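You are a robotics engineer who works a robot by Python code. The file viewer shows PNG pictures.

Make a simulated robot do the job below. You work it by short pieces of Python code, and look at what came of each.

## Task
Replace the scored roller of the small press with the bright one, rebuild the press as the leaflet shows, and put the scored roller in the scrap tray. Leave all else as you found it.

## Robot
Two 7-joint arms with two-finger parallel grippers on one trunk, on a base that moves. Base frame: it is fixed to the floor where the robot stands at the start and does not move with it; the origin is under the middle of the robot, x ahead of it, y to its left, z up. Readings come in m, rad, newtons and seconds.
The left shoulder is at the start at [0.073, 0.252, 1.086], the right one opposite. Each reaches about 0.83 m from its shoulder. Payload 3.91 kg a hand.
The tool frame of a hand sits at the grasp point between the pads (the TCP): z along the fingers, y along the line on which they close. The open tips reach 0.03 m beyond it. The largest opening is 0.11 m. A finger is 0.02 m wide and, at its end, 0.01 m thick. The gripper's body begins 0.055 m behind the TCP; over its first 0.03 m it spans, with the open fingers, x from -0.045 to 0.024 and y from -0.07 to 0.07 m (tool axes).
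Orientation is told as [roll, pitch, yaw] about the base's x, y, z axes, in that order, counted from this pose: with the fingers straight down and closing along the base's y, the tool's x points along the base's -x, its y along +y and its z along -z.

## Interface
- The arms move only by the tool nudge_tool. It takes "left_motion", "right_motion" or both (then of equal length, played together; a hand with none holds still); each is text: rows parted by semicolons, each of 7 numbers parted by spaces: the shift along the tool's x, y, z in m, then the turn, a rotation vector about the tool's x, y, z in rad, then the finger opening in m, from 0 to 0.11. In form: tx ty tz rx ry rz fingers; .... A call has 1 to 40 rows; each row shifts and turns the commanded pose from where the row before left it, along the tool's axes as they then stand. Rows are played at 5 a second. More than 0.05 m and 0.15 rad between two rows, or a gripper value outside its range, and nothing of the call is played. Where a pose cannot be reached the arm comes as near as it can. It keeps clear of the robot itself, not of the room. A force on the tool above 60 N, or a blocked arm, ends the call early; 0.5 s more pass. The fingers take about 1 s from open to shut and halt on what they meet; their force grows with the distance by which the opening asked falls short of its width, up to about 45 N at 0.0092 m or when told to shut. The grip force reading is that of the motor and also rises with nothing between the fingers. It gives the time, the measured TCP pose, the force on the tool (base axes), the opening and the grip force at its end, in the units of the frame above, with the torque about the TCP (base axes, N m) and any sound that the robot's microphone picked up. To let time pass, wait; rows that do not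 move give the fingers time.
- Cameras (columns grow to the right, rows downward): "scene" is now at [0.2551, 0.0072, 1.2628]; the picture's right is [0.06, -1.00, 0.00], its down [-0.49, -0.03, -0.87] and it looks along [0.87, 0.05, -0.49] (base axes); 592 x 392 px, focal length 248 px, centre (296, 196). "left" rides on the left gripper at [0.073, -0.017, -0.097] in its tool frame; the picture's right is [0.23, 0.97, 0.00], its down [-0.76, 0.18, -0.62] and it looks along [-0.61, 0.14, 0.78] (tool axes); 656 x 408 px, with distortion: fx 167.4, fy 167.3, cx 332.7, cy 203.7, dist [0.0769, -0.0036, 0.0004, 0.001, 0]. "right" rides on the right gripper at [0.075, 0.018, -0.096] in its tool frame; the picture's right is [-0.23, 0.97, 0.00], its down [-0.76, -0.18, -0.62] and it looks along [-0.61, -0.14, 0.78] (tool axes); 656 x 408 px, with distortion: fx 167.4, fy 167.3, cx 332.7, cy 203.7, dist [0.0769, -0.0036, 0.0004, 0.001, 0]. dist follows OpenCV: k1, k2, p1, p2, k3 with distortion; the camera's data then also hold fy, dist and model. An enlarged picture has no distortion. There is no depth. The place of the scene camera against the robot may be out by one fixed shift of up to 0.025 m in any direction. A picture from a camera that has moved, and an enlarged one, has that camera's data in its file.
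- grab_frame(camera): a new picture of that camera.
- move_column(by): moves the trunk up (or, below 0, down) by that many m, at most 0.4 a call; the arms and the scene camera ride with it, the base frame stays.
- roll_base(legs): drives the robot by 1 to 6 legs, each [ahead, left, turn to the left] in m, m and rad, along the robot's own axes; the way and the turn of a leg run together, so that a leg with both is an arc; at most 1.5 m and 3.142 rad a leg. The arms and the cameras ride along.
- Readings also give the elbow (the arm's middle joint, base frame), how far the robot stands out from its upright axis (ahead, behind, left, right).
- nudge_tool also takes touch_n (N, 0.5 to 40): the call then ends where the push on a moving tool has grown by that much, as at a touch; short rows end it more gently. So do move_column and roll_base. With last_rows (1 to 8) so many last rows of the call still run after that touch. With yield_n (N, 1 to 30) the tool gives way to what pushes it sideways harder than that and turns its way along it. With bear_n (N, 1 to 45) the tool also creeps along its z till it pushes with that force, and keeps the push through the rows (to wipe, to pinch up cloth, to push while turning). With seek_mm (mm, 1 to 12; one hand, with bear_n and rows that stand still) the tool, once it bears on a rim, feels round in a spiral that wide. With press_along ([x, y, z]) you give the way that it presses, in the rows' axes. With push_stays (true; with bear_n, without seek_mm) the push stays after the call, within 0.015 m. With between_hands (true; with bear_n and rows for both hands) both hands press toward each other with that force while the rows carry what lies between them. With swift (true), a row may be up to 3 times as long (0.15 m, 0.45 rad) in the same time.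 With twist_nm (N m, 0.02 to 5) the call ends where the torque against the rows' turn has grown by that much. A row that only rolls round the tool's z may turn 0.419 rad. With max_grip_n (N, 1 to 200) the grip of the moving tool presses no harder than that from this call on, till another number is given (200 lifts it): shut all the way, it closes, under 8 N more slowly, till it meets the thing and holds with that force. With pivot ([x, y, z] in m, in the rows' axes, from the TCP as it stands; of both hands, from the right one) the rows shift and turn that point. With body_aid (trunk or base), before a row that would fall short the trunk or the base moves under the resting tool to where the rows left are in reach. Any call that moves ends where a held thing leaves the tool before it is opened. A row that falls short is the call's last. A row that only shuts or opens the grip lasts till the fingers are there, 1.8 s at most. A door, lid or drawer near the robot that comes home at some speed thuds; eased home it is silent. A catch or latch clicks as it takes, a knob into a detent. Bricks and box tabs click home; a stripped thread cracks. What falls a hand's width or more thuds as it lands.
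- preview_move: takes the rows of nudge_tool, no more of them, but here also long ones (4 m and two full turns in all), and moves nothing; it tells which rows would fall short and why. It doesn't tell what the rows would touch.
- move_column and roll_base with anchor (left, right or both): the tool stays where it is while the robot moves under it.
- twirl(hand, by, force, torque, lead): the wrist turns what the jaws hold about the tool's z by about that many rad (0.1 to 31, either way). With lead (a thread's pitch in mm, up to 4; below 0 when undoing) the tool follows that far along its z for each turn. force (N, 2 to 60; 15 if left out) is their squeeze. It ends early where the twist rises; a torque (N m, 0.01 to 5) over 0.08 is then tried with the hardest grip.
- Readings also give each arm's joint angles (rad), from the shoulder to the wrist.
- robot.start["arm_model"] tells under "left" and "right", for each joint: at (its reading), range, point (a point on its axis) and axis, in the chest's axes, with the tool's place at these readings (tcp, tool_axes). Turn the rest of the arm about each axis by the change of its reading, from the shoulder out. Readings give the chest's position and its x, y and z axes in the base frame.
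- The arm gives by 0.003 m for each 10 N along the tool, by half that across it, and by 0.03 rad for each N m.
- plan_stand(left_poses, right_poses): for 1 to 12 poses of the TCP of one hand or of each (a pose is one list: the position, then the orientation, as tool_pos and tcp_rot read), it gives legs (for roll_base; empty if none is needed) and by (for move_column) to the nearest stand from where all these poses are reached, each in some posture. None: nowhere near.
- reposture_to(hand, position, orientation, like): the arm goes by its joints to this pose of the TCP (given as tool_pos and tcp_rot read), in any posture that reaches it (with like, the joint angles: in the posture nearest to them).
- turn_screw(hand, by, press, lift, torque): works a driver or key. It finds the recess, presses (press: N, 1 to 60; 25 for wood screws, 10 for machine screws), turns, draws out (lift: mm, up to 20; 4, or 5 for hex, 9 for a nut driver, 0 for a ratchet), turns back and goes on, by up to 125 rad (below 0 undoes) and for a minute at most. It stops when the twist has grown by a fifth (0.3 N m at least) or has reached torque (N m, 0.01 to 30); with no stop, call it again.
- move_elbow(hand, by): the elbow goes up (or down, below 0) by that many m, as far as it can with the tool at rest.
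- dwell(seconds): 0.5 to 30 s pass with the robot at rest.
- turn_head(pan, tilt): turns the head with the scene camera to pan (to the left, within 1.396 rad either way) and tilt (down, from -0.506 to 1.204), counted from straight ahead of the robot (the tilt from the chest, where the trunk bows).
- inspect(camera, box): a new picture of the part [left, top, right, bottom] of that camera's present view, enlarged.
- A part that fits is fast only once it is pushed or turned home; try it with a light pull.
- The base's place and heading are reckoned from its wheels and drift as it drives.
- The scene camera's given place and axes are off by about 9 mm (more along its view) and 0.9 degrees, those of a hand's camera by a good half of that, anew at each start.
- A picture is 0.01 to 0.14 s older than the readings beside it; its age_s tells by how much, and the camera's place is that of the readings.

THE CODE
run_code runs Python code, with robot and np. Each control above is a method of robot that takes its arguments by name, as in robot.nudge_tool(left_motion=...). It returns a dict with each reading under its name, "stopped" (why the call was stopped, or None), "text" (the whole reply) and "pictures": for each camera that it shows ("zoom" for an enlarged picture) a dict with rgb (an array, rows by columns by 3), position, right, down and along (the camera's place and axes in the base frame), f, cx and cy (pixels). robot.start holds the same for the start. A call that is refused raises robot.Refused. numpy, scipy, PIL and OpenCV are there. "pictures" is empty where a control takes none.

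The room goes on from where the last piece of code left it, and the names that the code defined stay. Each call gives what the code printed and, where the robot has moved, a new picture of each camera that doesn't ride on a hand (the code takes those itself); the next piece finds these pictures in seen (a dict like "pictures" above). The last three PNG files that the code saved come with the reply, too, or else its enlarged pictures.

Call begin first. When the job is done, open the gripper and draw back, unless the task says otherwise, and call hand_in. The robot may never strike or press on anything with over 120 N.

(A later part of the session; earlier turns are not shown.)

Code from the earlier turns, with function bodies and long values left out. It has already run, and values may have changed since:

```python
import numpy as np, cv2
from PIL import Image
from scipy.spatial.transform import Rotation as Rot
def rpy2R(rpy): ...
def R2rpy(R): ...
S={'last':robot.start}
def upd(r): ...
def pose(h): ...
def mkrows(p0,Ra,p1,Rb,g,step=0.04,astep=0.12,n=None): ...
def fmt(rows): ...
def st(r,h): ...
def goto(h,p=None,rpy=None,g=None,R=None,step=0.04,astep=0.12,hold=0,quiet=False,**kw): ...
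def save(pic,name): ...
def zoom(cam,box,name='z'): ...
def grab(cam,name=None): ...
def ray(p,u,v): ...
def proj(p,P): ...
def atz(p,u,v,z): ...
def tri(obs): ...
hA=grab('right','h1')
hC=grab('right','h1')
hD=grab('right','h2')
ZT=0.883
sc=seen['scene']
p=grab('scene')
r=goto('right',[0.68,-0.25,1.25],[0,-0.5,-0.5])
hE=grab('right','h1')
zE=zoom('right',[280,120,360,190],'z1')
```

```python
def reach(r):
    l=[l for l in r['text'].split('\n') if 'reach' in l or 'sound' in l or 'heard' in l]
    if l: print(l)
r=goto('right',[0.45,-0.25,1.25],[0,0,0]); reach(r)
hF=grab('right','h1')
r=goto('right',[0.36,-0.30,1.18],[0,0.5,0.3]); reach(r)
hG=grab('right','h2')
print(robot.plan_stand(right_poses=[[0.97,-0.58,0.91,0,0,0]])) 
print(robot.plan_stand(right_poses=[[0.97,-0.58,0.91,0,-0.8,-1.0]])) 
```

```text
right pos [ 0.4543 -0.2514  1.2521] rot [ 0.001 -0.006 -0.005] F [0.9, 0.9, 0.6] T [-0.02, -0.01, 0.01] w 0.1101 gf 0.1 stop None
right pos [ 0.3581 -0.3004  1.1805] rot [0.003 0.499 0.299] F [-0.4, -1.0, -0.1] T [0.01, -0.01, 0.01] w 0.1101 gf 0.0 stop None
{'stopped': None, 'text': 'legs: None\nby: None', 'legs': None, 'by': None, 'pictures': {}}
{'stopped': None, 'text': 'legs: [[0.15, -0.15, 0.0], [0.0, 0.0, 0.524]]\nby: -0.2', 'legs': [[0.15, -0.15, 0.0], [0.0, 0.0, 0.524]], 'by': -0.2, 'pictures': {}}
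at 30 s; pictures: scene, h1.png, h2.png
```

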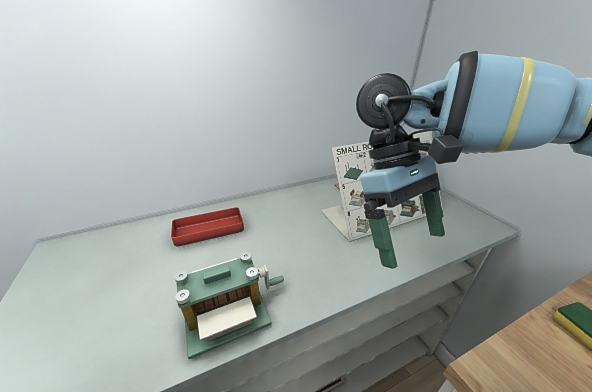

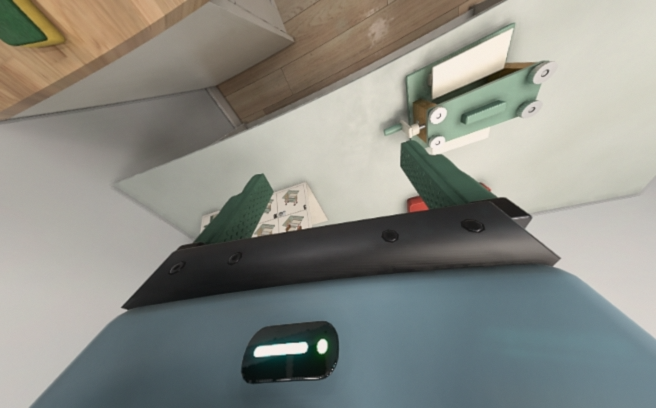

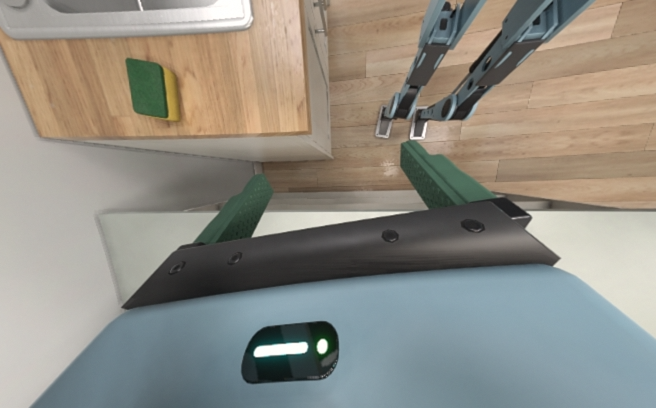

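```python
X,e=tri([(hA,150,33),(hG,309,133)]); print('counter corner',X,e)
print([atz(hG,*uv,X[2]) for uv in [(301,0),(40,138)]])
print('counter bottom',atz(hG,333,158,0))
print('toe',atz(hG,382,138,0),atz(hG,417,140,0))
print('table front',[atz(hG,*uv,0.865) for uv in [(97,213),(300,211),(640,211)]])
AM=robot.start['arm_model']
def fk(h,q,cp,cA,allp=False):
    m=AM[h]; R=np.eye(3); t=np.zeros(3); pts=[]
    for i in range(7):
        p=np.array(m['point'][i]); a=np.array(m['axis'][i]); a=a/np.linalg.norm(a)
        pts.append(R@p+t)
        Ri=Rot.from_rotvec(a*(q[i]-m['at'][i])).as_matrix()
        t=R@(p-Ri@p)+t; R=R@Ri
    tcp=R@np.array(m['tcp'])+t; Rt=R@np.array(m['tool_axes']).T
    C=np.array(cA).T
    if allp: return C@tcp+cp, C@Rt, [C@p+cp for p in pts]
    return C@tcp+cp, C@Rt
r=S['last']
for h in ['left','right']:
    p,R=fk(h,r[h+'_joint angles'],np.array(r['chest position']),r['chest axes']); print(p,R2rpy(R),r[h+'_tool_pos'],r[h+'_tcp_rot'])
for ori in [[0,-0.8,0.1],[0,-0.8,-0.5],[0,-0.5,0.1],[0,-0.5,-1.4],[0,-1.0,-1.4],[0,-1.2,-1.0],[0.5,0,1.7],[-0.5,0,-1.44]]:
    print(ori,robot.plan_stand(right_poses=[[0.96,-0.56,0.91]+ori])['text'].replace('\n',' '),'| L',robot.plan_stand(left_poses=[[0.96,-0.56,0.91]+ori])['text'].replace('\n',' ')) 
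```

```text
counter corner [ 0.24844428 -0.40877651  0.84720176] [0.0014, 0.0014]
[array([-0.0078122 , -0.44123159,  0.84720176]), array([ 0.33915858, -1.12330314,  0.84720176])]
counter bottom [ 0.24206464 -0.43759377  0.        ]
toe [ 0.07827402 -0.10426477  0.        ] [0.07754516 0.12883542 0.        ]
table front [array([ 0.52460315, -0.98538056,  0.865     ]), array([ 0.45041173, -0.415173  ,  0.865     ]), array([0.36244514, 0.26892715, 0.865     ])]
[0.30467893 0.33471424 1.29161554] [-0.00485939  0.00056292 -0.00175338] [0.3042, 0.3355, 1.2924] [-0.005, 0.001, -0.001]
[ 0.35856516 -0.30035242  1.18077874] [0.0031311  0.49767554 0.30120545] [0.3581, -0.3004, 1.1805] [0.003, 0.499, 0.299]
[0, -0.8, 0.1] legs: [[0.15, -0.15, 0.0], [0.0, 0.0, 0.524]] by: -0.2 | L legs: [[0.15, -0.15, 0.0], [0.0, 0.0, -1.571]] by: -0.2
[0, -0.8, -0.5] legs: [[0.15, -0.15, 0.0], [0.0, 0.0, 0.524]] by: -0.2 | L legs: [[0.15, -0.15, 0.0], [0.0, 0.0, -1.571]] by: -0.2
[0, -0.5, 0.1] legs: [[0.15, -0.15, 0.0], [0.0, 0.0, 0.524]] by: -0.2 | L legs: [[0.15, -0.15, 0.0], [0.0, 0.0, -1.571]] by: -0.2
[0, -0.5, -1.4] legs: None by: None | L legs: [[0.15, -0.15, 0.0], [0.0, 0.0, -1.571]] by: -0.2
[0, -1.0, -1.4] legs: [[0.15, -0.15, 0.0], [0.0, 0.0, 0.524]] by: -0.3 | L legs: [[0.15, -0.15, 0.0], [0.0, 0.0, -1.571]] by: -0.2
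[0, -1.2, -1.0] legs: [[0.15, -0.15, 0.0], [0.0, 0.0, 0.524]] by: -0.3 | L legs: [[0.15, -0.15, 0.0], [0.0, 0.0, -1.571]] by: -0.2
[0.5, 0, 1.7] legs: None by: None | L legs: None by: None
[-0.5, 0, -1.44] legs: None by: None | L legs: None by: None
at 30 s; pictures: scene
```

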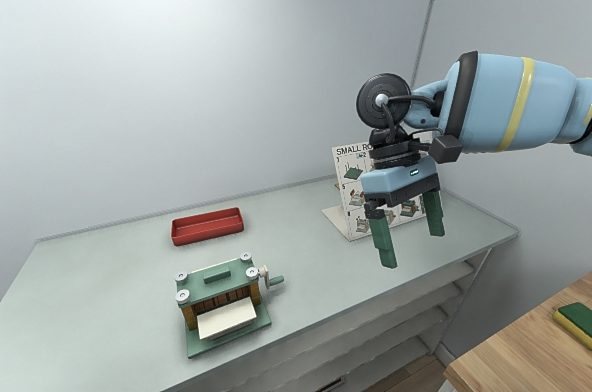

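```python
NUT0={'NR':[0.495,-0.0637,0.998],'FR':[0.548,-0.057,0.998],'NL':[0.4787,0.0768,0.998],'FL':[0.5284,0.0815,0.998]}
def zoomP(cam,P,half=0.03,name=None,pic=None):
    p=pic or grab(cam); P=np.array(P); uv=proj(p,P)[0]; d=np.linalg.norm(P-p['position']); hw=max(p['f']*half/d,8)
    H,W=p['rgb'].shape[:2]
    box=[max(0,uv[0]-hw),max(0,uv[1]-hw*H/W),min(W,uv[0]+hw),min(H,uv[1]+hw*H/W)]
    z=robot.inspect(camera=cam,box=[int(round(b)) for b in box])['pictures']['zoom']
    if name: save(z,name)
    return z
def montage(ims,name,cols=2):
    h=max(i.shape[0] for i in ims); w=max(i.shape[1] for i in ims); rows=-(-len(ims)//cols)
    o=np.zeros((h*rows,w*cols,3),np.uint8)
    for k,i in enumerate(ims): o[(k//cols)*h:(k//cols)*h+i.shape[0],(k%cols)*w:(k%cols)*w+i.shape[1]]=i
    Image.fromarray(o).save(name+'.png')
r=upd(robot.turn_head(pan=0,tilt=0.7))
r=goto('right',[0.53,0.0,1.13],[0,0,0.1]); reach(r); print(r['right_joint angles'],r['chest position'])
p=grab('right','h1')
zs=[zoomP('right',NUT0[k],0.04,pic=p) for k in NUT0]
montage([z['rgb'] for z in zs],'m')
print({k:v for k,v in zs[0].items() if k!='rgb'},{k:v for k,v in p.items() if k!='rgb'})
```

```text
right pos [0.5297 0.0016 1.1306] rot [0.004 0.004 0.103] F [0.2, 0.9, -0.3] T [0.01, 0.04, 0.01] w 0.1101 gf 0.1 stop None
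[2.068, 0.045, -1.869, 1.094, -1.162, 1.471, -2.264] [-0.0034, -0.0017, 1.2498]
{'position': array([0.4526, 0.0109, 1.2269]), 'right': array([0.1245, 0.9922, 0.0041]), 'down': array([ 0.7769, -0.1001,  0.6217]), 'along': array([ 0.6172, -0.0742, -0.7833]), 'f': 2075.1, 'cx': 1012.8, 'cy': 1204.6, 'age_s': 0.034} {'position': array([0.4526, 0.0109, 1.2269]), 'right': array([0.1245, 0.9922, 0.0041]), 'down': array([ 0.7769, -0.1001,  0.6217]), 'along': array([ 0.6172, -0.0742, -0.7833]), 'f': 167.4, 'cx': 332.7, 'cy': 203.7, 'fy': 167.3, 'dist': array([ 0.0769, -0.0036,  0.0004,  0.001 ,  0.    ]), 'model': 'radial', 'age_s': 0.034}
at 34 s; pictures: scene, h1.png, m.png
```

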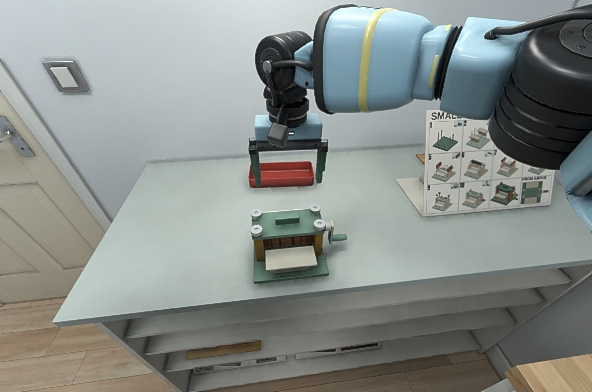

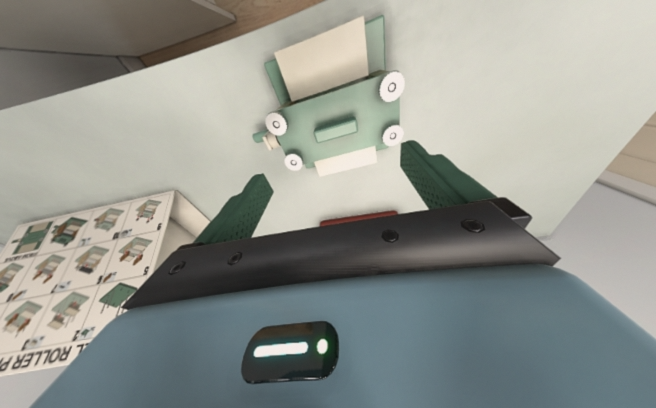

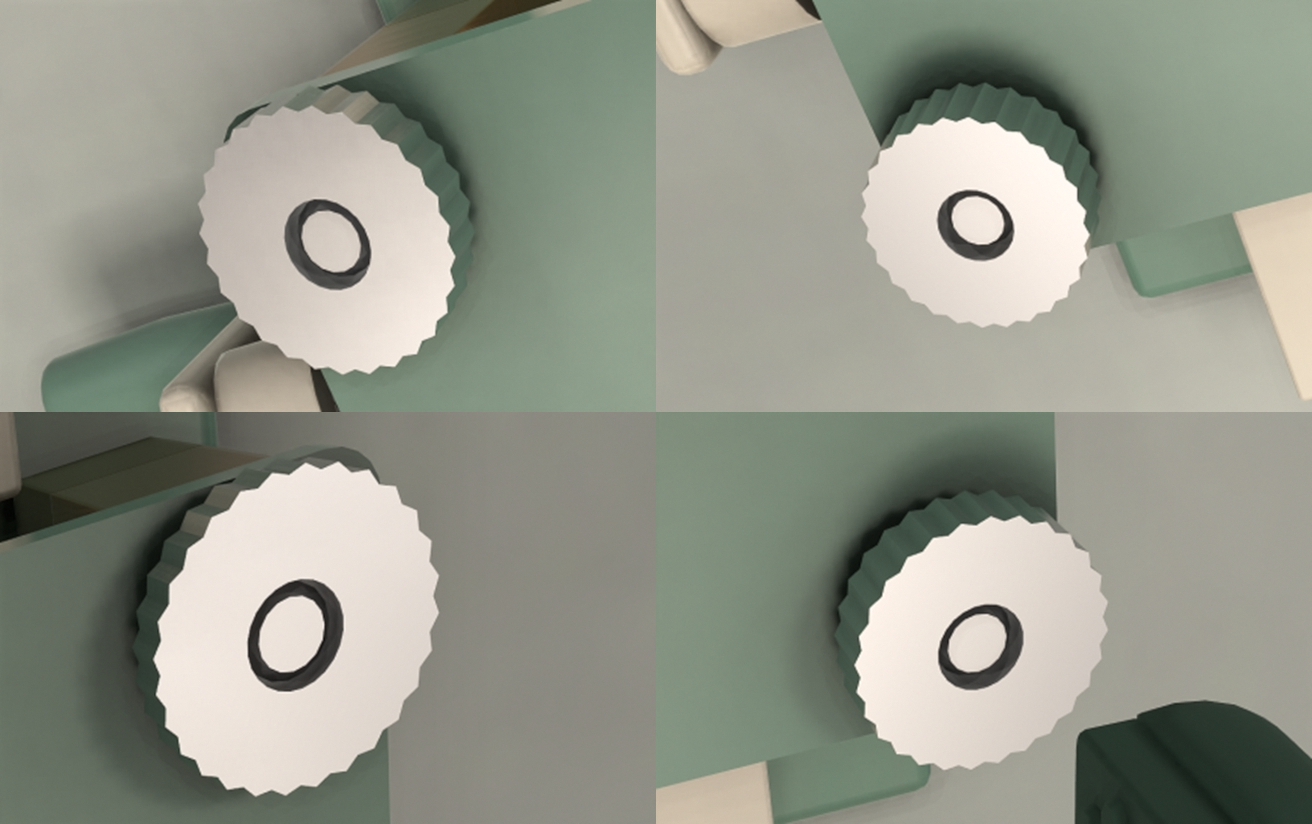

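```python
def ringdet(z,P):
    g=cv2.cvtColor(z['rgb'],cv2.COLOR_RGB2GRAY); uv=proj(z,P)[0]
    d=np.dot(np.array(P)-z['position'],z['along']); rp=z['f']*0.0043/d
    best=None
    for th in [0.55,0.65,0.45]:
        x,y=int(uv[0]),int(uv[1]); k=int(rp*3)
        sub=g[max(0,y-k):y+k,max(0,x-k):x+k]
        if sub.size==0: return None
        t=np.percentile(sub,85)*th
        m=(cv2.GaussianBlur(g,(0,0),1)<t).astype(np.uint8)
        cs,_=cv2.findContours(m,cv2.RETR_LIST,cv2.CHAIN_APPROX_NONE)
        for c in cs:
            if len(c)<30: continue
            e=cv2.fitEllipse(c); a=cv2.contourArea(c); ea=np.pi*e[1][0]*e[1][1]/4
            if not (0.97<a/ea<1.03): continue
            if not (0.8*rp<max(e[1])/2<1.6*rp): continue
            if np.hypot(e[0][0]-uv[0],e[0][1]-uv[1])>4*rp: continue
            if best is None or a>best[0]: best=(a,e)
        if best: return best[1]
    return None
CAL={'left':[],'right':[]}
def meta(z): return {k:v for k,v in z.items() if k!='rgb'}
def collect(h,NUT=None):
    NUT=NUT or NUT0
    r=upd(robot.dwell(seconds=0.5)); p=grab(h); n=[]
    for k in NUT:
        uv=proj(p,NUT[k])[0]
        if not(15<uv[0]<640 and 12<uv[1]<230): continue
        z=zoomP(h,NUT[k],0.04,pic=p); e=ringdet(z,NUT[k])
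        if e: CAL[h].append((k,meta(z),e,pose(h))); n.append(k)
    print(n)
collect('right')
for P,o in [([0.50,0.03,1.10],[0,0,0.1]),([0.56,-0.05,1.12],[0,0,0.6]),([0.53,0.05,1.12],[0,0,-0.5]),([0.50,0.0,1.10],[0,-0.4,-0.9]),([0.55,0.0,1.10],[0,0.3,0.1]),([0.52,0.06,1.10],[0.4,0,0.1]),([0.52,-0.06,1.12],[-0.35,0,0.1]),([0.46,0.0,1.08],[0,-0.45,0.1]),([0.52,0.03,1.12],[0,0,1.2]),([0.53,0.0,1.18],[0,0,0.1])]:
    r=goto('right',P,o,quiet=True); reach(r); collect('right')
```

```text
['NR', 'FR', 'NL', 'FL']
['NR', 'NL', 'FL']
['NR', 'FR', 'NL']
['FR', 'NL', 'FL']
['FL']
['NR', 'FR', 'NL']
['NR', 'FR', 'NL', 'FL']
['NR', 'FR', 'NL', 'FL']
[]
['right hand out of reach, approached as far as the arm can: row 9 (row 9: joint 7 at its end (1 is at the shoulder); short by 0.005 m and 0.087 rad)']
['NR', 'FR', 'NL', 'FL']
['NR', 'FR', 'NL', 'FL']
at 59 s; pictures: scene, 165_zoom.png, 166_zoom.png, 167_zoom.png
```

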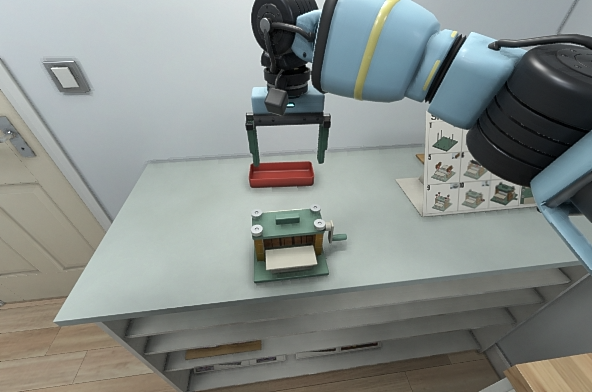

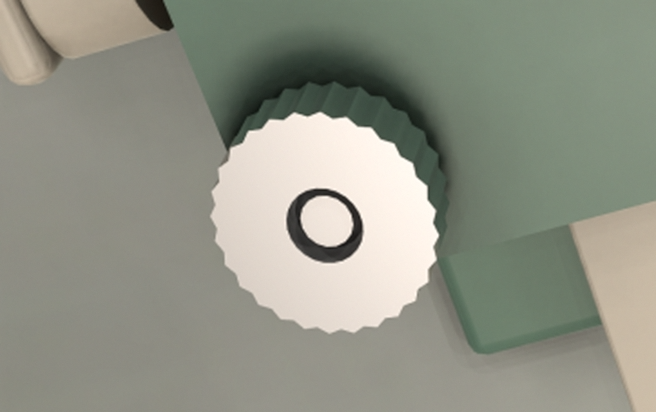

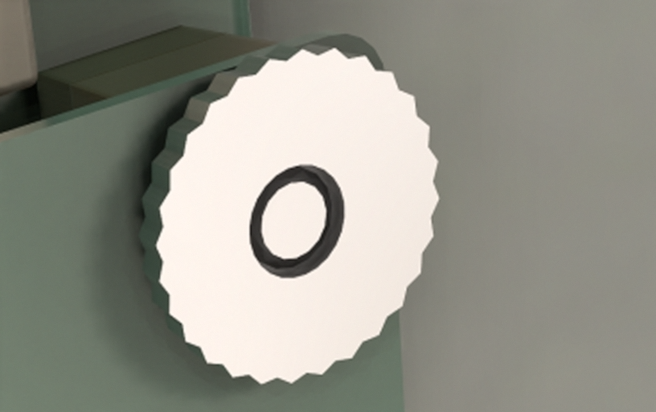

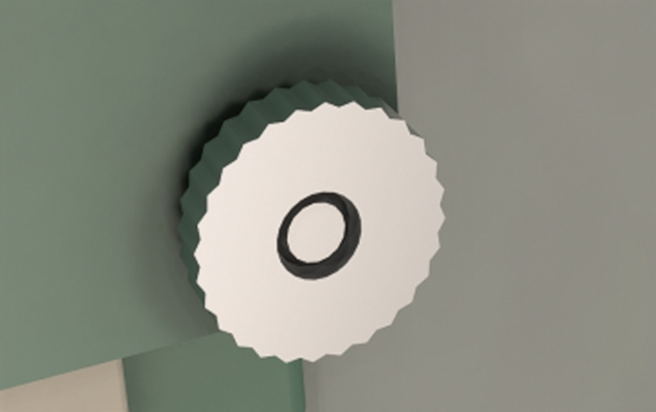

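```python
from scipy.optimize import least_squares
COR={'left':np.zeros(6),'right':np.zeros(6),'scene':np.zeros(6)}
def corr(p,x):
    q=dict(p); C=np.c_[p['right'],p['down'],p['along']]
    q['position']=np.array(p['position'])+C@x[:3]; C2=C@Rot.from_rotvec(x[3:6]).as_matrix()
    q['right'],q['down'],q['along']=C2[:,0],C2[:,1],C2[:,2]; return q
keys=list(NUT0)
def solve(h,data):
    def res(x):
        o=[]
        for k,z,e,_ in data:
            P=x[6+3*keys.index(k):9+3*keys.index(k)]; q=corr(z,x[:6]); d=np.dot(P-q['position'],q['along'])
            o+=list((proj(q,P)[0]-np.array(e[0]))*d/z['f']*1000)
        return np.array(o)
    x0=np.r_[np.zeros(6),np.ravel([NUT0[k] for k in keys])]
    s=least_squares(res,x0,loss='soft_l1',f_scale=0.4,x_scale=0.001)
    J=s.jac; cov=np.linalg.inv(J.T@J)*np.mean(s.fun**2)
    print('cor',np.round(s.x[:6],4),'sd',np.round(np.sqrt(np.diag(cov))[:9],4)); print(np.round(s.x[6:].reshape(4,3),4)); print('rms',np.sqrt(np.mean(s.fun**2))); print(np.round(s.fun,1))
    return s.x
x=solve('right',CAL['right'])
N=x[6:].reshape(4,3); print(np.linalg.norm(N[0]-N[1]),np.linalg.norm(N[2]-N[3]),np.linalg.norm(N[0]-N[2]),np.linalg.norm(N[1]-N[3]))
```

```text
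cor [ 0.0034  0.0079  0.0035 -0.0094 -0.0112 -0.0025] sd [0.0009 0.0009 0.0005 0.003  0.0038 0.0021 0.0005 0.0005 0.0014]
[[ 0.5097 -0.0668  0.9987]
 [ 0.5621 -0.06    0.9979]
 [ 0.4911  0.0731  0.9978]
 [ 0.5441  0.0809  0.9956]]
rms 0.4827785910724081
[-0.4  0.1 -0.4 -0.  -1.   0.5 -0.8  0.4  0.4 -0.2  0.  -0.3  0.4 -0.6
  0.1  0.9 -0.1  0.5 -0.1  0.4 -0.8 -0.4 -0.9 -0.1 -0.1 -0.5 -1.4  0.3
  0.5 -0.5  0.6 -0.4  0.1 -0.1 -0.2  0.3  0.4  0.4  0.5  0.1  0.9  0.2
  0.1 -0.1  0.1  0.1  1.5 -0.   0.5  0.1 -0.1 -0.4 -0.1 -0.4 -0.1 -0.8
 -0.3 -0.9 -0.   0.1  0.   0.1 -0.   0.1  0.3  0.5]
0.05283525435438055 0.05362402159902372 0.14117350269041495 0.14211302437858295
at 59 s; pictures: none, as the robot has not moved
```

```python
COR['right']=x[:6]
for i,k in enumerate(keys): NUT0[k]=list(N[i])
_grab0=grab
def grab(cam,name=None):
    p=corr(robot.grab_frame(camera=cam)['pictures'][cam],COR[cam]); 
    if name: save(p,name)
    return p
def collect(h,NUT=None):
    NUT=NUT or NUT0
    r=upd(robot.dwell(seconds=0.5)); p=grab(h); n=[]
    for k in NUT:
        uv=proj(p,NUT[k])[0]
        if not(15<uv[0]<640 and 12<uv[1]<230): continue
        z=zoomP(h,NUT[k],0.04,pic=p); e=ringdet(corr(z,COR[h]),NUT[k])
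        if e: CAL[h].append((k,meta(z),e,pose(h))); n.append(k)
    print(n)
c=np.array([0.527,0.007,0])
for yaw,dx,zz in [(-0.7,0.02,1.10),(-1.45,0.02,1.10),(-1.45,0.0,1.14),(-2.2,0.02,1.10),(-3.0,0.02,1.10),(-3.0,0.0,1.08),(-3.0,0.04,1.14),(-2.0,0.0,1.08),(-1.0,0.0,1.08),(0.1,0.0,1.08),(0.8,0.01,1.08)]:
    P=c+[dx*np.cos(yaw),dx*np.sin(yaw),zz]
    r=goto('right',P,[0,0,yaw],quiet=True); reach(r); collect('right')
x=solve('right',CAL['right'])
N=x[6:].reshape(4,3); print(np.linalg.norm(N[0]-N[1]),np.linalg.norm(N[2]-N[3]),np.linalg.norm(N[0]-N[2]),np.linalg.norm(N[1]-N[3]))
grab('right','h1');
```

```text
['NR', 'FR', 'FL']
['NR', 'FR', 'NL', 'FL']
['NR', 'FR', 'NL', 'FL']
['NR', 'FR', 'NL', 'FL']
['NR', 'FR', 'NL', 'FL']
['FR', 'NL', 'FL']
['NR', 'FR', 'NL', 'FL']
['NR', 'FR', 'NL', 'FL']
['NR', 'FR', 'NL', 'FL']
['NR', 'FR', 'NL']
['NR', 'FR', 'NL', 'FL']
cor [ 0.0044  0.0089  0.0044 -0.0111 -0.0123 -0.0031] sd [0.0008 0.001  0.0006 0.0032 0.0033 0.0022 0.0003 0.0004 0.0014]
[[ 0.511  -0.0658  0.9998]
 [ 0.5629 -0.059   0.9996]
 [ 0.4925  0.0733  0.9993]
 [ 0.5442  0.0803  0.9991]]
rms 0.6267292647558165
[-0.3 -0.1 -0.4 -0.2 -0.8  0.3 -0.8  0.   0.3 -0.1 -0.1 -0.1 -0.1 -0.2
 -0.2  1.  -0.3  0.5 -0.2  0.5 -0.6 -0.9 -0.7 -0.7 -0.7 -0.8 -0.9  0.1
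  0.3 -0.8  0.4 -0.7  0.4 -0.6 -0.1  0.2  0.3  0.3  0.4  0.   0.5  0.
  0.3 -0.1  0.3  0.2  2.1  0.1  1.3  0.3 -1.3 -0.2 -1.3 -0.3 -1.5 -0.7
 -1.3 -0.8  0.2 -0.3  0.1 -0.3  0.1 -0.2  0.2 -0.2  0.6  0.8  0.8  0.8
  0.5  0.4  0.4  0.6  0.3  0.8  0.7  1.7  0.2  1.7  0.9  0.5  1.2  0.5
  0.9  0.2  0.9  0.1 -0.7  0.4 -0.3  0.1 -0.6  0.  -0.7 -0.   0.  -0.6
  0.  -1.3 -0.3 -0.9 -0.4 -1.  -0.   0.3 -0.1  0.2 -0.1  0.2 -0.6  0.6
 -0.6  0.3 -0.3  0.5 -0.3  0.7 -0.6 -0.5 -0.3 -0.5 -0.  -0.5 -0.3 -0.4
  0.6  0.7  0.6  0.8  0.5  1.1  0.3  0.9 -0.2 -0.8 -0.1 -0.9 -0.6 -0.8
  0.5 -0.2  0.5 -0.3  0.6  0.   0.2 -0.6]
0.05235266425491505 0.05219850792157637 0.1402986887657677 0.14055683436571978
at 82 s; pictures: scene, h1.png
```

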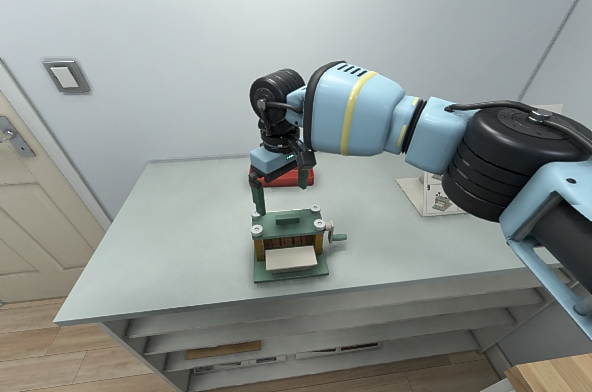

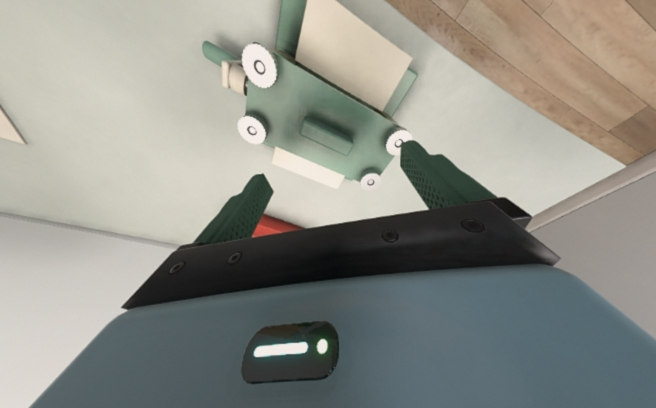

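```python
def solve2(data,fs=True,sp=0.0006,sr=0.0015,N0=None):
    vid={}
    for k,z,e,_ in data: vid.setdefault(tuple(np.round(z['position'],5)),len(vid))
    nv=len(vid)
    def res(x):
        o=[]
        for k,z,e,(tp,tR) in data:
            v=vid[tuple(np.round(z['position'],5))]; dv=x[19+6*v:25+6*v]
            P=x[6+3*keys.index(k):9+3*keys.index(k)]; P=tp+Rot.from_rotvec(dv[3:]).apply(P-tp)+dv[:3]
            q=corr(z,x[:6]); q['f']=z['f']*(1+x[18]); d=np.dot(P-q['position'],q['along'])
            o+=list((proj(q,P)[0]-np.array(e[0]))*d/z['f']/0.00006)
        pr=x[19:].reshape(-1,6)/([sp]*3+[sr]*3)
        return np.r_[o,pr.ravel(),x[18]/(0.02 if fs else 1e-6),x[:3]/0.005,x[3:6]/0.008]
    x0=np.r_[np.zeros(6),np.ravel([NUT0[k] for k in keys]),0,np.zeros(6*nv)]
    s=least_squares(res,x0,loss='soft_l1',f_scale=2,x_scale=0.001)
    cov=np.linalg.inv(s.jac.T@s.jac); sd=np.sqrt(np.diag(cov))
    print('cor',np.round(s.x[:6],4),'fs',round(s.x[18],4),'sd',np.round(sd[[0,1,2,3,4,5,6,7,8,18]],4)); N=s.x[6:18].reshape(4,3); print(np.round(N,4))
    print('px rms',np.sqrt(np.mean(s.fun[:2*len(data)]**2))*0.06,'view',s.x[19:].reshape(-1,6).std(0).round(4))
    print(np.linalg.norm(N[0]-N[1]),np.linalg.norm(N[2]-N[3]),np.linalg.norm(N[0]-N[2]),np.linalg.norm(N[1]-N[3]))
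    return s.x
x1=solve2(CAL['right'],True); x2=solve2(CAL['right'],False)
```

```text
cor [ 0.0026  0.0092  0.0052 -0.0071 -0.0045 -0.002 ] fs 0.0004 sd [0.0003 0.0006 0.0008 0.0009 0.002  0.0025 0.0003 0.0003 0.0011 0.001 ]
[[ 0.5113 -0.0659  0.9988]
 [ 0.5629 -0.0587  0.999 ]
 [ 0.4922  0.0732  0.999 ]
 [ 0.5438  0.0803  0.9993]]
px rms 0.04090466951490019 view [0.0005 0.0005 0.0006 0.0005 0.0009 0.0009]
0.052133722467260044 0.052113132770442556 0.14033674787418723 0.14030779044877859
cor [ 0.0025  0.0092  0.0053 -0.0071 -0.0044 -0.0019] fs 0.0 sd [0.0003 0.0006 0.0008 0.0009 0.002  0.0025 0.0003 0.0003 0.0011 0.    ]
[[ 0.5112 -0.0659  0.9988]
 [ 0.5629 -0.0588  0.999 ]
 [ 0.4922  0.0732  0.999 ]
 [ 0.5438  0.0803  0.9993]]
px rms 0.04081896189610819 view [0.0005 0.0005 0.0006 0.0005 0.0009 0.0009]
0.05213944350326776 0.05211251182701174 0.1403500428161096 0.14032326736568904
at 82 s; pictures: none, as the robot has not moved
```

```python
COR['right']=x2[:6]; N=x2[6:18].reshape(4,3)
for i,k in enumerate(keys): NUT0[k]=list(N[i])
r=goto('right',[0.45,-0.15,1.18],[0,0,0.3],quiet=True); reach(r)
r=goto('right',[0.33,-0.33,1.15],[0,0,0.0],quiet=True); reach(r)
r=goto('left',[0.45,0.15,1.2],[0,0,0.1]); reach(r); print(r['text'])
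r=goto('left',[0.53,0.0,1.12],[0,0,0.1]); reach(r); collect('left'); grab('left','h1');
```

```text
left pos [0.4503 0.1498 1.1997] rot [-0.002  0.     0.103] F [0.4, -0.4, 1.6] T [0.0, 0.01, 0.02] w 0.1101 gf 0.0 stop None
clock: 87.4
left_tool_pos: [0.4503, 0.1498, 1.1997]
left_tcp_rot: [-0.002, 0.0, 0.103]
left_ft_force: [0.4, -0.4, 1.6]
left_torque: [0.0, 0.01, 0.02]
left_gripper_width: 0.1101
left_grip_force: 0.0
left_joint angles: [2.105, 0.588, -1.621, 1.696, 1.881, -1.676, 1.22]
left_elbow: [0.2919, 0.4122, 1.3468]
right_tool_pos: [0.3282, -0.3332, 1.151]
right_tcp_rot: [-0.006, 0.0, 0.003]
right_ft_force: [-0.4, -0.2, 0.0]
right_torque: [0.0, -0.03, 0.02]
right_gripper_width: 0.1101
right_grip_force: 0.1
right_joint angles: [1.983, 1.283, -1.504, 2.232, -1.346, 1.759, -2.173]
right_elbow: [0.1367, -0.5639, 1.2783]
left joints allow a turn about the tool's z of: [4.189, -2.094]
trunk travel left (down, up): [-0.5, 0.014]
robot x, y, heading: [-0.0026, 0.0005, 0.002]
stands out: [0.5, 0.28, 0.478, 0.631]
chest position: [-0.0043, 0.0012, 1.2516]
chest axes: [[0.9833, 0.0001, -0.1819], [-0.0001, 1.0, 0.0001], [0.1819, -0.0001, 0.9833]]
head pan, tilt: [0.002, 0.702]
left pos [ 5.2760e-01 -1.1000e-03  1.1213e+00] rot [-0.002  0.     0.103] F [-0.3, -0.6, 0.0] T [0.0, 0.02, 0.03] w 0.1101 gf 0.0 stop None
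['NR', 'FR', 'NL', 'FL']
at 89 s; pictures: scene, h1.png
```

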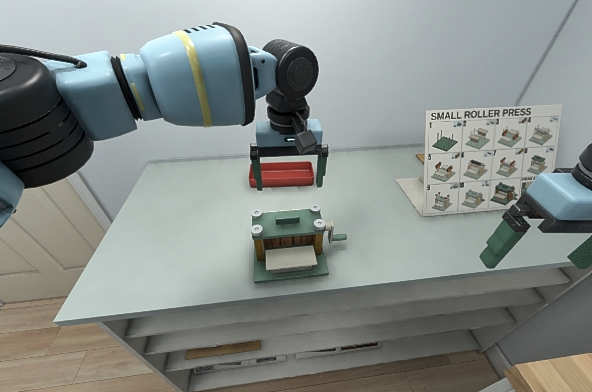

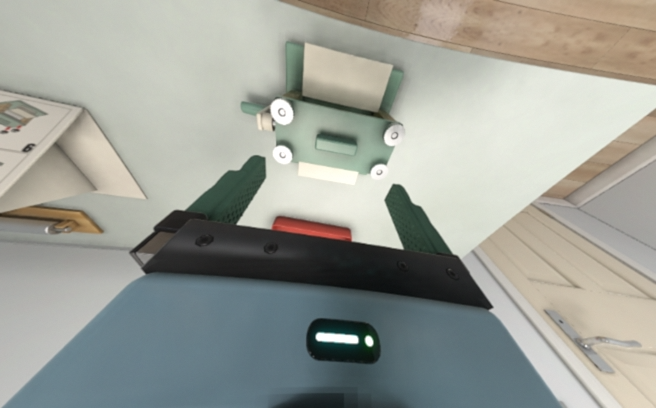

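```python
lA=zoom('left',[0,190,120,260],'zl')
for P,o in [([0.56,0.05,1.12],[0,0,0.1]),([0.52,0.06,1.10],[0.35,0,0.1]),([0.52,-0.05,1.10],[-0.35,0,0.1]),([0.56,0.0,1.10],[0,0.3,0.1]),([0.50,0.0,1.09],[0,-0.3,0.1]),([0.53,0.0,1.18],[0,0,0.1])]:
    r=goto('left',P,o,quiet=True); reach(r); collect('left')
for yaw,dx,zz in [(0.8,0.01,1.08),(1.5,0.02,1.10),(2.0,0.01,1.08),(0.8,0.02,1.13),(0.1,0,1.08),(-0.7,0.02,1.10),(-1.45,0.02,1.10),(-2.2,0.02,1.10),(-3.0,0.02,1.10),(-1.45,0.0,1.08),(0.1,0.0,1.10)]:
    P=c+[dx*np.cos(yaw),dx*np.sin(yaw),zz]
    r=goto('left',P,[0,0,yaw],quiet=True); reach(r); collect('left')
xl=solve2(CAL['left'],False)
grab('left','h1'); zoom('left',[0,190,120,260],'z1');Image.fromarray(lA['rgb']).save('zl.png')
```

```text
['NR', 'FR', 'NL', 'FL']
['NR', 'FR', 'NL', 'FL']
['NR', 'FR', 'NL', 'FL']
['left hand out of reach, approached as far as the arm can: row 4 (row 4: the arm is stretched; short by 0.004 m and 0.017 rad)']
['NR', 'FR', 'NL', 'FL']
['NR', 'NL']
['NR', 'FR', 'NL', 'FL']
['NR', 'FR', 'NL', 'FL']
['NR', 'FR', 'NL', 'FL']
['NR', 'FR', 'NL', 'FL']
['NR', 'FR', 'NL', 'FL']
['NR', 'NL', 'FL']
['NR', 'FR', 'NL', 'FL']
['NR', 'FR', 'NL', 'FL']
['NR', 'FR', 'NL', 'FL']
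['NR', 'FR', 'NL', 'FL']
['NR', 'FR', 'NL', 'FL']
['NR', 'FR', 'NL', 'FL']
cor [ 0.0031  0.0007 -0.0053  0.0018 -0.0059  0.0036] fs -0.0 sd [0.0003 0.0007 0.001  0.0009 0.0021 0.0026 0.0003 0.0004 0.0013 0.    ]
[[ 0.5121 -0.0665  0.9993]
 [ 0.5636 -0.0594  0.9993]
 [ 0.4929  0.0721  0.9992]
 [ 0.5444  0.0793  0.9993]]
px rms 0.03567590385265821 view [0.0005 0.0006 0.0005 0.0005 0.0009 0.0008]
0.051984171461795195 0.051998536183214504 0.13993929519777423 0.13996157236100387
at 127 s; pictures: scene, h1.png, z1.png, zl.png
```

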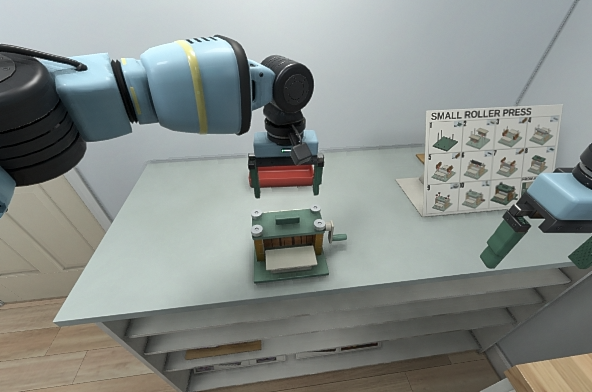

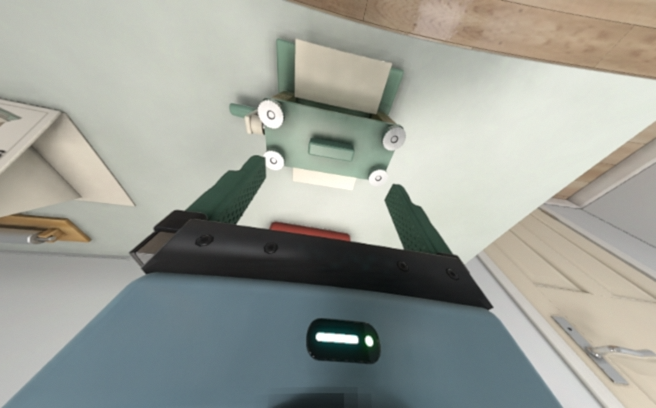

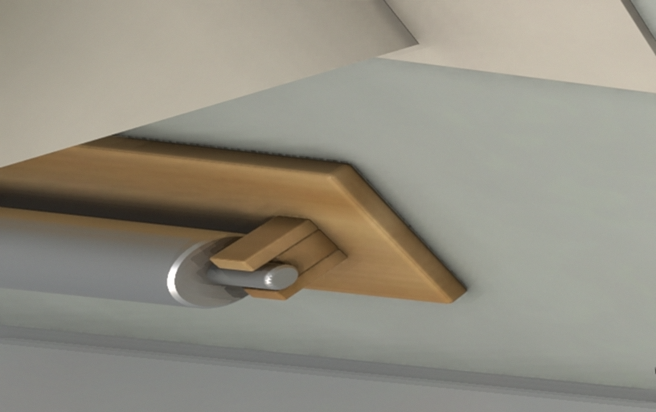

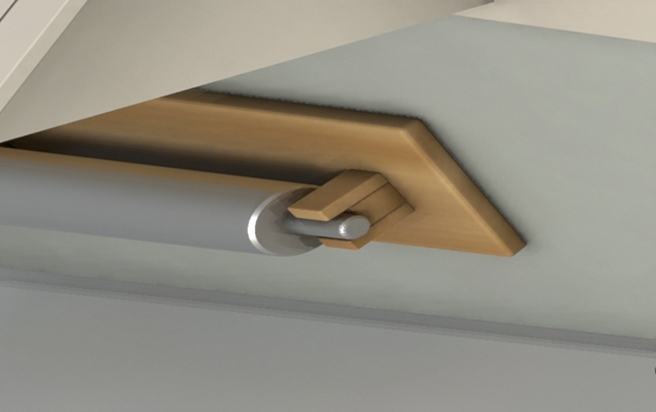

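```python
COR['left']=xl[:6]
def zoom(cam,box,name='z'):
    r=robot.inspect(camera=cam,box=[int(b) for b in box]); p=corr(r['pictures']['zoom'],COR[cam])
    if name: save(p,name)
    return p
_zoomP0=zoomP
def zoomC(cam,P,half=0.03,name=None,pic=None): return corr(_zoomP0(cam,P,half,name,pic),COR[cam])
lAc=corr(lA,COR['left']); zEc=corr(zE,COR['right'])
print('tip',tri([(lAc,352,226),(zEc,310,229)]))
print('nl',tri([(lAc,414,119),(zEc,276,148)]))
print('fl',tri([(lAc,524,243),(zEc,379,197)]))
hCc,hEc=corr(hC,COR['right']),corr(hE,COR['right'])
print('BL',tri([(hCc,305,37),(hEc,240,32)]))
print('foot',tri([(hCc,334,114),(hEc,325,99)]))
print('TL',tri([(hCc,339,179),(hEc,319,183)]))
r=goto('left',[0.62,0.0,1.12],[0,-0.6,-0.9]); reach(r)
l1=grab('left','h1')
l2=zoomC('left',[0.98,-0.58,0.9],0.2,'z1')
r=goto('left',[0.52,0.15,1.03],[0,-0.4,-1.44]); reach(r)
l3=zoomC('left',[0.52,0.05,0.93],0.15,'z2')
```

```text
tip (array([ 0.96335516, -0.51374007,  0.91281796]), [0.0002, 0.0002])
nl (array([ 0.9222007 , -0.49860781,  0.88576388]), [0.0009, 0.0009])
fl (array([ 0.99850068, -0.48738089,  0.88520782]), [0.0013, 0.0013])
BL (array([ 0.65179517, -0.38527879,  0.88114439]), [0.0009, 0.0009])
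foot (array([ 0.84505582, -0.3595432 ,  0.87605893]), [0.0002, 0.0002])
TL (array([ 0.80006424, -0.36639372,  1.14178036]), [0.0013, 0.0013])
left pos [0.6198 0.0016 1.1186] rot [ 0.007 -0.605 -0.901] F [-0.6, -0.1, -0.3] T [0.01, 0.02, 0.0] w 0.1101 gf 0.0 stop None
left pos [0.5222 0.1493 1.029 ] rot [ 1.000e-03 -4.020e-01 -1.441e+00] F [0.0, 0.7, 0.1] T [-0.02, 0.0, 0.01] w 0.1101 gf 0.1 stop None
at 131 s; pictures: scene, h1.png, z1.png, z2.png
```

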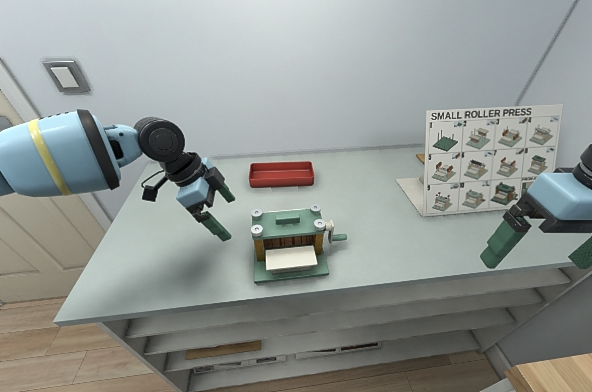

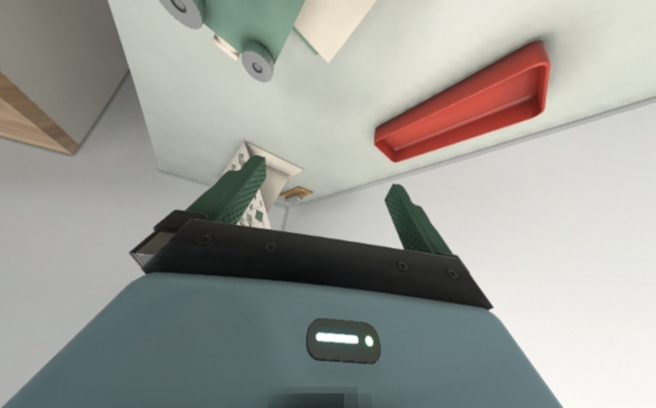

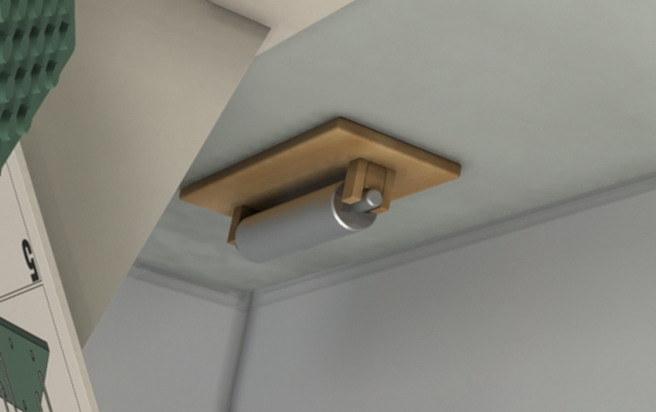

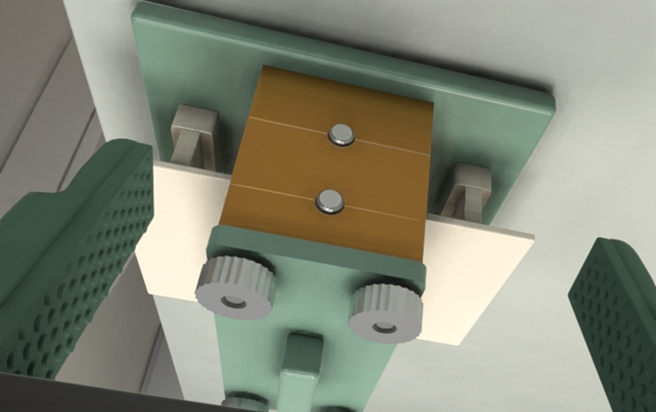

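```python
ZT=0.877
print('wall',[atz(l2,*uv,ZT) for uv in [(656,172),(250,289),(135,265)]])
print('tip',tri([(lAc,352,226),(zEc,310,229),(l2,374,198)]))
print('cradle corners',[atz(l2,*uv,0.885) for uv in [(339,120),(461,167),(180,193)]])
print('strut foot',atz(l2,271,28,ZT+0.002),atz(lAc,495,1,ZT+0.002))
sF=atz(l2,271,28,ZT+0.002)
psi=0.137; ex=np.array([np.cos(psi),np.sin(psi),0]); ey=np.array([-np.sin(psi),np.cos(psi),0]); ez=np.array([0,0,1.])
def onplane(p,u,v,P0,n):
    o,d=ray(p,u,v); return o+d*np.dot(np.array(P0)-o,n)/np.dot(d,n)
print('strut top',onplane(l2,87,345,sF,ey))
print('tray',[atz(l1,*uv,ZT+0.025) for uv in [(375,142),(395,162),(550,62),(545,112)]])
for n,uv in [('bl',(247,141)),('foot',(304,170))]: print(n,atz(l1,*uv,ZT))
r=goto('left',[0.45,0.2,1.2],[0,-0.2,-0.5]); reach(r)
r=upd(robot.turn_head(pan=-1.3,tilt=0.3))
```

```text
wall [array([ 1.06653258, -0.4021669 ,  0.877     ]), array([ 1.12573516, -0.87686026,  0.877     ]), array([ 1.04725565, -0.91853943,  0.877     ])]
tip (array([ 0.96562607, -0.51534489,  0.91127946]), [0.0004, 0.0008, 0.0008])
cradle corners [array([ 0.92443925, -0.49981078,  0.885     ]), array([ 0.99996176, -0.48721028,  0.885     ]), array([ 0.95277389, -0.69874328,  0.885     ])]
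strut foot [ 0.84711207 -0.45328834  0.879     ] [ 0.84727615 -0.44978831  0.879     ]
strut top [ 0.79992464 -0.45979377  1.04426164]
tray [array([ 0.81866771, -0.07723292,  0.902     ]), array([ 0.91714041, -0.07117703,  0.902     ]), array([0.80518487, 0.14991332, 0.902     ]), array([0.89909655, 0.15819262, 0.902     ])]
bl [ 0.65937871 -0.39077773  0.877     ]
foot [ 0.84927846 -0.37161887  0.877     ]
left pos [0.4476 0.2026 1.2049] rot [ 0.    -0.195 -0.502] F [-0.3, -0.8, 0.3] T [0.02, -0.03, -0.01] w 0.1101 gf 0.0 stop None
at 135 s; pictures: scene
```

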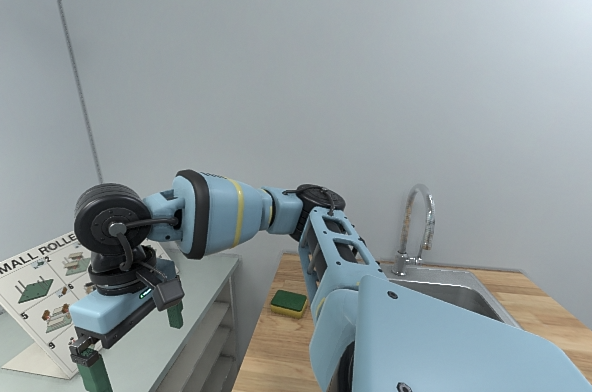

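```python
def chest(bx,by,th,z):
    pit=np.interp(z,[1.0,1.095,1.2516,1.27],[0.72,0.537,0.182,0.12]); cx=np.interp(z,[1.0,1.095,1.2516,1.27],[0.085,0.0595,-0.002,-0.012])
    Rz=Rot.from_euler('z',th).as_matrix(); C=Rz@Rot.from_euler('y',pit).as_matrix()
    return np.array([bx,by,0])+Rz@[cx,0,z], C.T
def ik(h,P,R,cp,cA,q0,w=0.002,margin=0.03):
    rg=np.array(AM[h]['range']); 
    def res(q):
        p,Rt=fk(h,q,cp,cA); return np.r_[p-P,0.3*Rot.from_matrix(R.T@Rt).as_rotvec(),w*(q-q0)]
    s=least_squares(res,np.clip(q0,rg[:,0]+margin+1e-4,rg[:,1]-margin-1e-4),bounds=(rg[:,0]+margin,rg[:,1]-margin))
    return s.x,np.linalg.norm(s.fun[:6])
def quadpts(a,b,c,d,n=14):
    u,v=np.meshgrid(np.linspace(0,1,n),np.linspace(0,1,n)); u=u.ravel()[:,None];v=v.ravel()[:,None]
    return (1-u)*(1-v)*a+u*(1-v)*b+u*v*c+(1-u)*v*d
BL=np.array([0.654,-0.387,0.877]);TL=np.array([0.801,-0.366,1.142])
LEAF=np.r_[quadpts(BL,TL,TL-0.41*ey,BL-0.41*ey,24),quadpts(np.array([0.847,-0.451,0.877]),np.array([0.79,-0.459,1.07]),np.array([0.79,-0.459,1.07])-0.25*ey,np.array([0.847,-0.451,0.877])-0.25*ey)]
PC=np.array([0.528,0.0065,0])
PRESS=np.array([PC+a*ex+b*ey+[0,0,1.0] for a in np.linspace(-.04,.04,3) for b in np.linspace(-.14,.085,8)])
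def segd(P,a,b):
    t=np.clip((P-a)@(b-a)/np.dot(b-a,b-a),0,1); return np.linalg.norm(P-(a+t[:,None]*(b-a)),axis=1).min()
def boxd(P,p,R,lo,hi):
    L=(P-p)@R; return np.linalg.norm(np.maximum(np.maximum(lo-L,L-hi),0),axis=1).min()
def clear(h,q,cp,cA,OB):
    p,R,pts=fk(h,q,cp,cA,True)
    d=[segd(OB,pts[1],pts[3])-0.07,segd(OB,pts[3],pts[5])-0.065,segd(OB,pts[5],p-0.13*R[:,2])-0.06,
       boxd(OB,p,R,np.array([-.05,-.075,-.13]),np.array([.035,.075,-.055])),boxd(OB,p,R,np.array([-.012,-.07,-.055]),np.array([.012,.07,.03])),boxd(OB,p,R,np.array([.03,-.045,-.135]),np.array([.10,.045,-.075]))]
    return np.array(d),pts
TIP=np.array([0.965,-0.515,0.912]); RC=TIP-0.08*ey
def graspR(al,be):
    return Rot.from_rotvec(ey*be).as_matrix()@rpy2R([0,-al,psi-np.pi/2])
OB=np.r_[LEAF,PRESS]
q0=np.array(S['last']['left_joint angles'])
import itertools
out=[]
for bx,by,th,z in itertools.product([0.17,0.2],[-0.05,-0.12,-0.18],[-1.0,-1.4],[1.09,1.17]):
    cp,cA=chest(bx,by,th,z)
    for al,be in [(0.6,0),(0.75,0),(0.75,-0.15)]:
        R=graspR(al,be); P=RC-0.008*R[:,2]
        sh=np.array(cA).T@[0.02,0.252,0]+cp
        out.append((round(np.linalg.norm(P-0.19*R[:,2]-sh),3),bx,by,th,z,al,be,sh.round(2)))
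for o in sorted(out,key=lambda o:o[0])[:40]: print(o)
```

```text
(np.float64(0.537), 0.2, -0.18, -1.4, 1.09, 0.75, -0.15, array([ 0.46, -0.21,  1.08]))
(np.float64(0.554), 0.2, -0.18, -1.4, 1.09, 0.75, 0, array([ 0.46, -0.21,  1.08]))
(np.float64(0.563), 0.17, -0.18, -1.4, 1.09, 0.75, -0.15, array([ 0.43, -0.21,  1.08]))
(np.float64(0.565), 0.2, -0.18, -1.4, 1.17, 0.75, -0.15, array([ 0.46, -0.19,  1.16]))
(np.float64(0.567), 0.2, -0.12, -1.4, 1.09, 0.75, -0.15, array([ 0.46, -0.15,  1.08]))
(np.float64(0.567), 0.2, -0.18, -1.4, 1.09, 0.6, 0, array([ 0.46, -0.21,  1.08]))
(np.float64(0.581), 0.17, -0.18, -1.4, 1.09, 0.75, 0, array([ 0.43, -0.21,  1.08]))
(np.float64(0.581), 0.2, -0.18, -1.4, 1.17, 0.75, 0, array([ 0.46, -0.19,  1.16]))
(np.float64(0.583), 0.2, -0.12, -1.4, 1.09, 0.75, 0, array([ 0.46, -0.15,  1.08]))
(np.float64(0.59), 0.17, -0.18, -1.4, 1.17, 0.75, -0.15, array([ 0.43, -0.19,  1.16]))
(np.float64(0.592), 0.17, -0.12, -1.4, 1.09, 0.75, -0.15, array([ 0.43, -0.15,  1.08]))
(np.float64(0.592), 0.2, -0.18, -1.4, 1.17, 0.6, 0, array([ 0.46, -0.19,  1.16]))
(np.float64(0.594), 0.17, -0.18, -1.4, 1.09, 0.6, 0, array([ 0.43, -0.21,  1.08]))
(np.float64(0.597), 0.2, -0.12, -1.4, 1.17, 0.75, -0.15, array([ 0.46, -0.13,  1.16]))
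(np.float64(0.598), 0.2, -0.12, -1.4, 1.09, 0.6, 0, array([ 0.46, -0.15,  1.08]))
(np.float64(0.598), 0.2, -0.18, -1.0, 1.09, 0.75, -0.15, array([ 0.45, -0.11,  1.08]))
(np.float64(0.607), 0.17, -0.18, -1.4, 1.17, 0.75, 0, array([ 0.43, -0.19,  1.16]))
(np.float64(0.608), 0.2, -0.05, -1.4, 1.09, 0.75, -0.15, array([ 0.46, -0.08,  1.08]))
(np.float64(0.609), 0.17, -0.12, -1.4, 1.09, 0.75, 0, array([ 0.43, -0.15,  1.08]))
(np.float64(0.612), 0.2, -0.12, -1.4, 1.17, 0.75, 0, array([ 0.46, -0.13,  1.16]))
(np.float64(0.614), 0.2, -0.18, -1.0, 1.09, 0.75, 0, array([ 0.45, -0.11,  1.08]))
(np.float64(0.618), 0.17, -0.18, -1.4, 1.17, 0.6, 0, array([ 0.43, -0.19,  1.16]))
(np.float64(0.621), 0.17, -0.12, -1.4, 1.17, 0.75, -0.15, array([ 0.43, -0.13,  1.16]))
(np.float64(0.623), 0.17, -0.12, -1.4, 1.09, 0.6, 0, array([ 0.43, -0.15,  1.08]))
(np.float64(0.623), 0.17, -0.18, -1.0, 1.09, 0.75, -0.15, array([ 0.42, -0.11,  1.08]))
(np.float64(0.623), 0.2, -0.05, -1.4, 1.09, 0.75, 0, array([ 0.46, -0.08,  1.08]))
(np.float64(0.625), 0.2, -0.12, -1.4, 1.17, 0.6, 0, array([ 0.46, -0.13,  1.16]))
(np.float64(0.63), 0.2, -0.18, -1.0, 1.09, 0.6, 0, array([ 0.45, -0.11,  1.08]))
(np.float64(0.632), 0.17, -0.05, -1.4, 1.09, 0.75, -0.15, array([ 0.43, -0.08,  1.08]))
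(np.float64(0.635), 0.2, -0.18, -1.0, 1.17, 0.75, -0.15, array([ 0.44, -0.08,  1.16]))
(np.float64(0.636), 0.2, -0.12, -1.0, 1.09, 0.75, -0.15, array([ 0.45, -0.05,  1.08]))
(np.float64(0.637), 0.17, -0.12, -1.4, 1.17, 0.75, 0, array([ 0.43, -0.13,  1.16]))
(np.float64(0.639), 0.17, -0.18, -1.0, 1.09, 0.75, 0, array([ 0.42, -0.11,  1.08]))
(np.float64(0.639), 0.2, -0.05, -1.4, 1.09, 0.6, 0, array([ 0.46, -0.08,  1.08]))
(np.float64(0.639), 0.2, -0.05, -1.4, 1.17, 0.75, -0.15, array([ 0.46, -0.06,  1.16]))
(np.float64(0.647), 0.17, -0.05, -1.4, 1.09, 0.75, 0, array([ 0.43, -0.08,  1.08]))
(np.float64(0.649), 0.17, -0.12, -1.4, 1.17, 0.6, 0, array([ 0.43, -0.13,  1.16]))
(np.float64(0.65), 0.2, -0.12, -1.0, 1.09, 0.75, 0, array([ 0.45, -0.05,  1.08]))
(np.float64(0.65), 0.2, -0.18, -1.0, 1.17, 0.75, 0, array([ 0.44, -0.08,  1.16]))
(np.float64(0.653), 0.2, -0.05, -1.4, 1.17, 0.75, 0, array([ 0.46, -0.06,  1.16]))
at 135 s; pictures: none, as the robot has not moved
```

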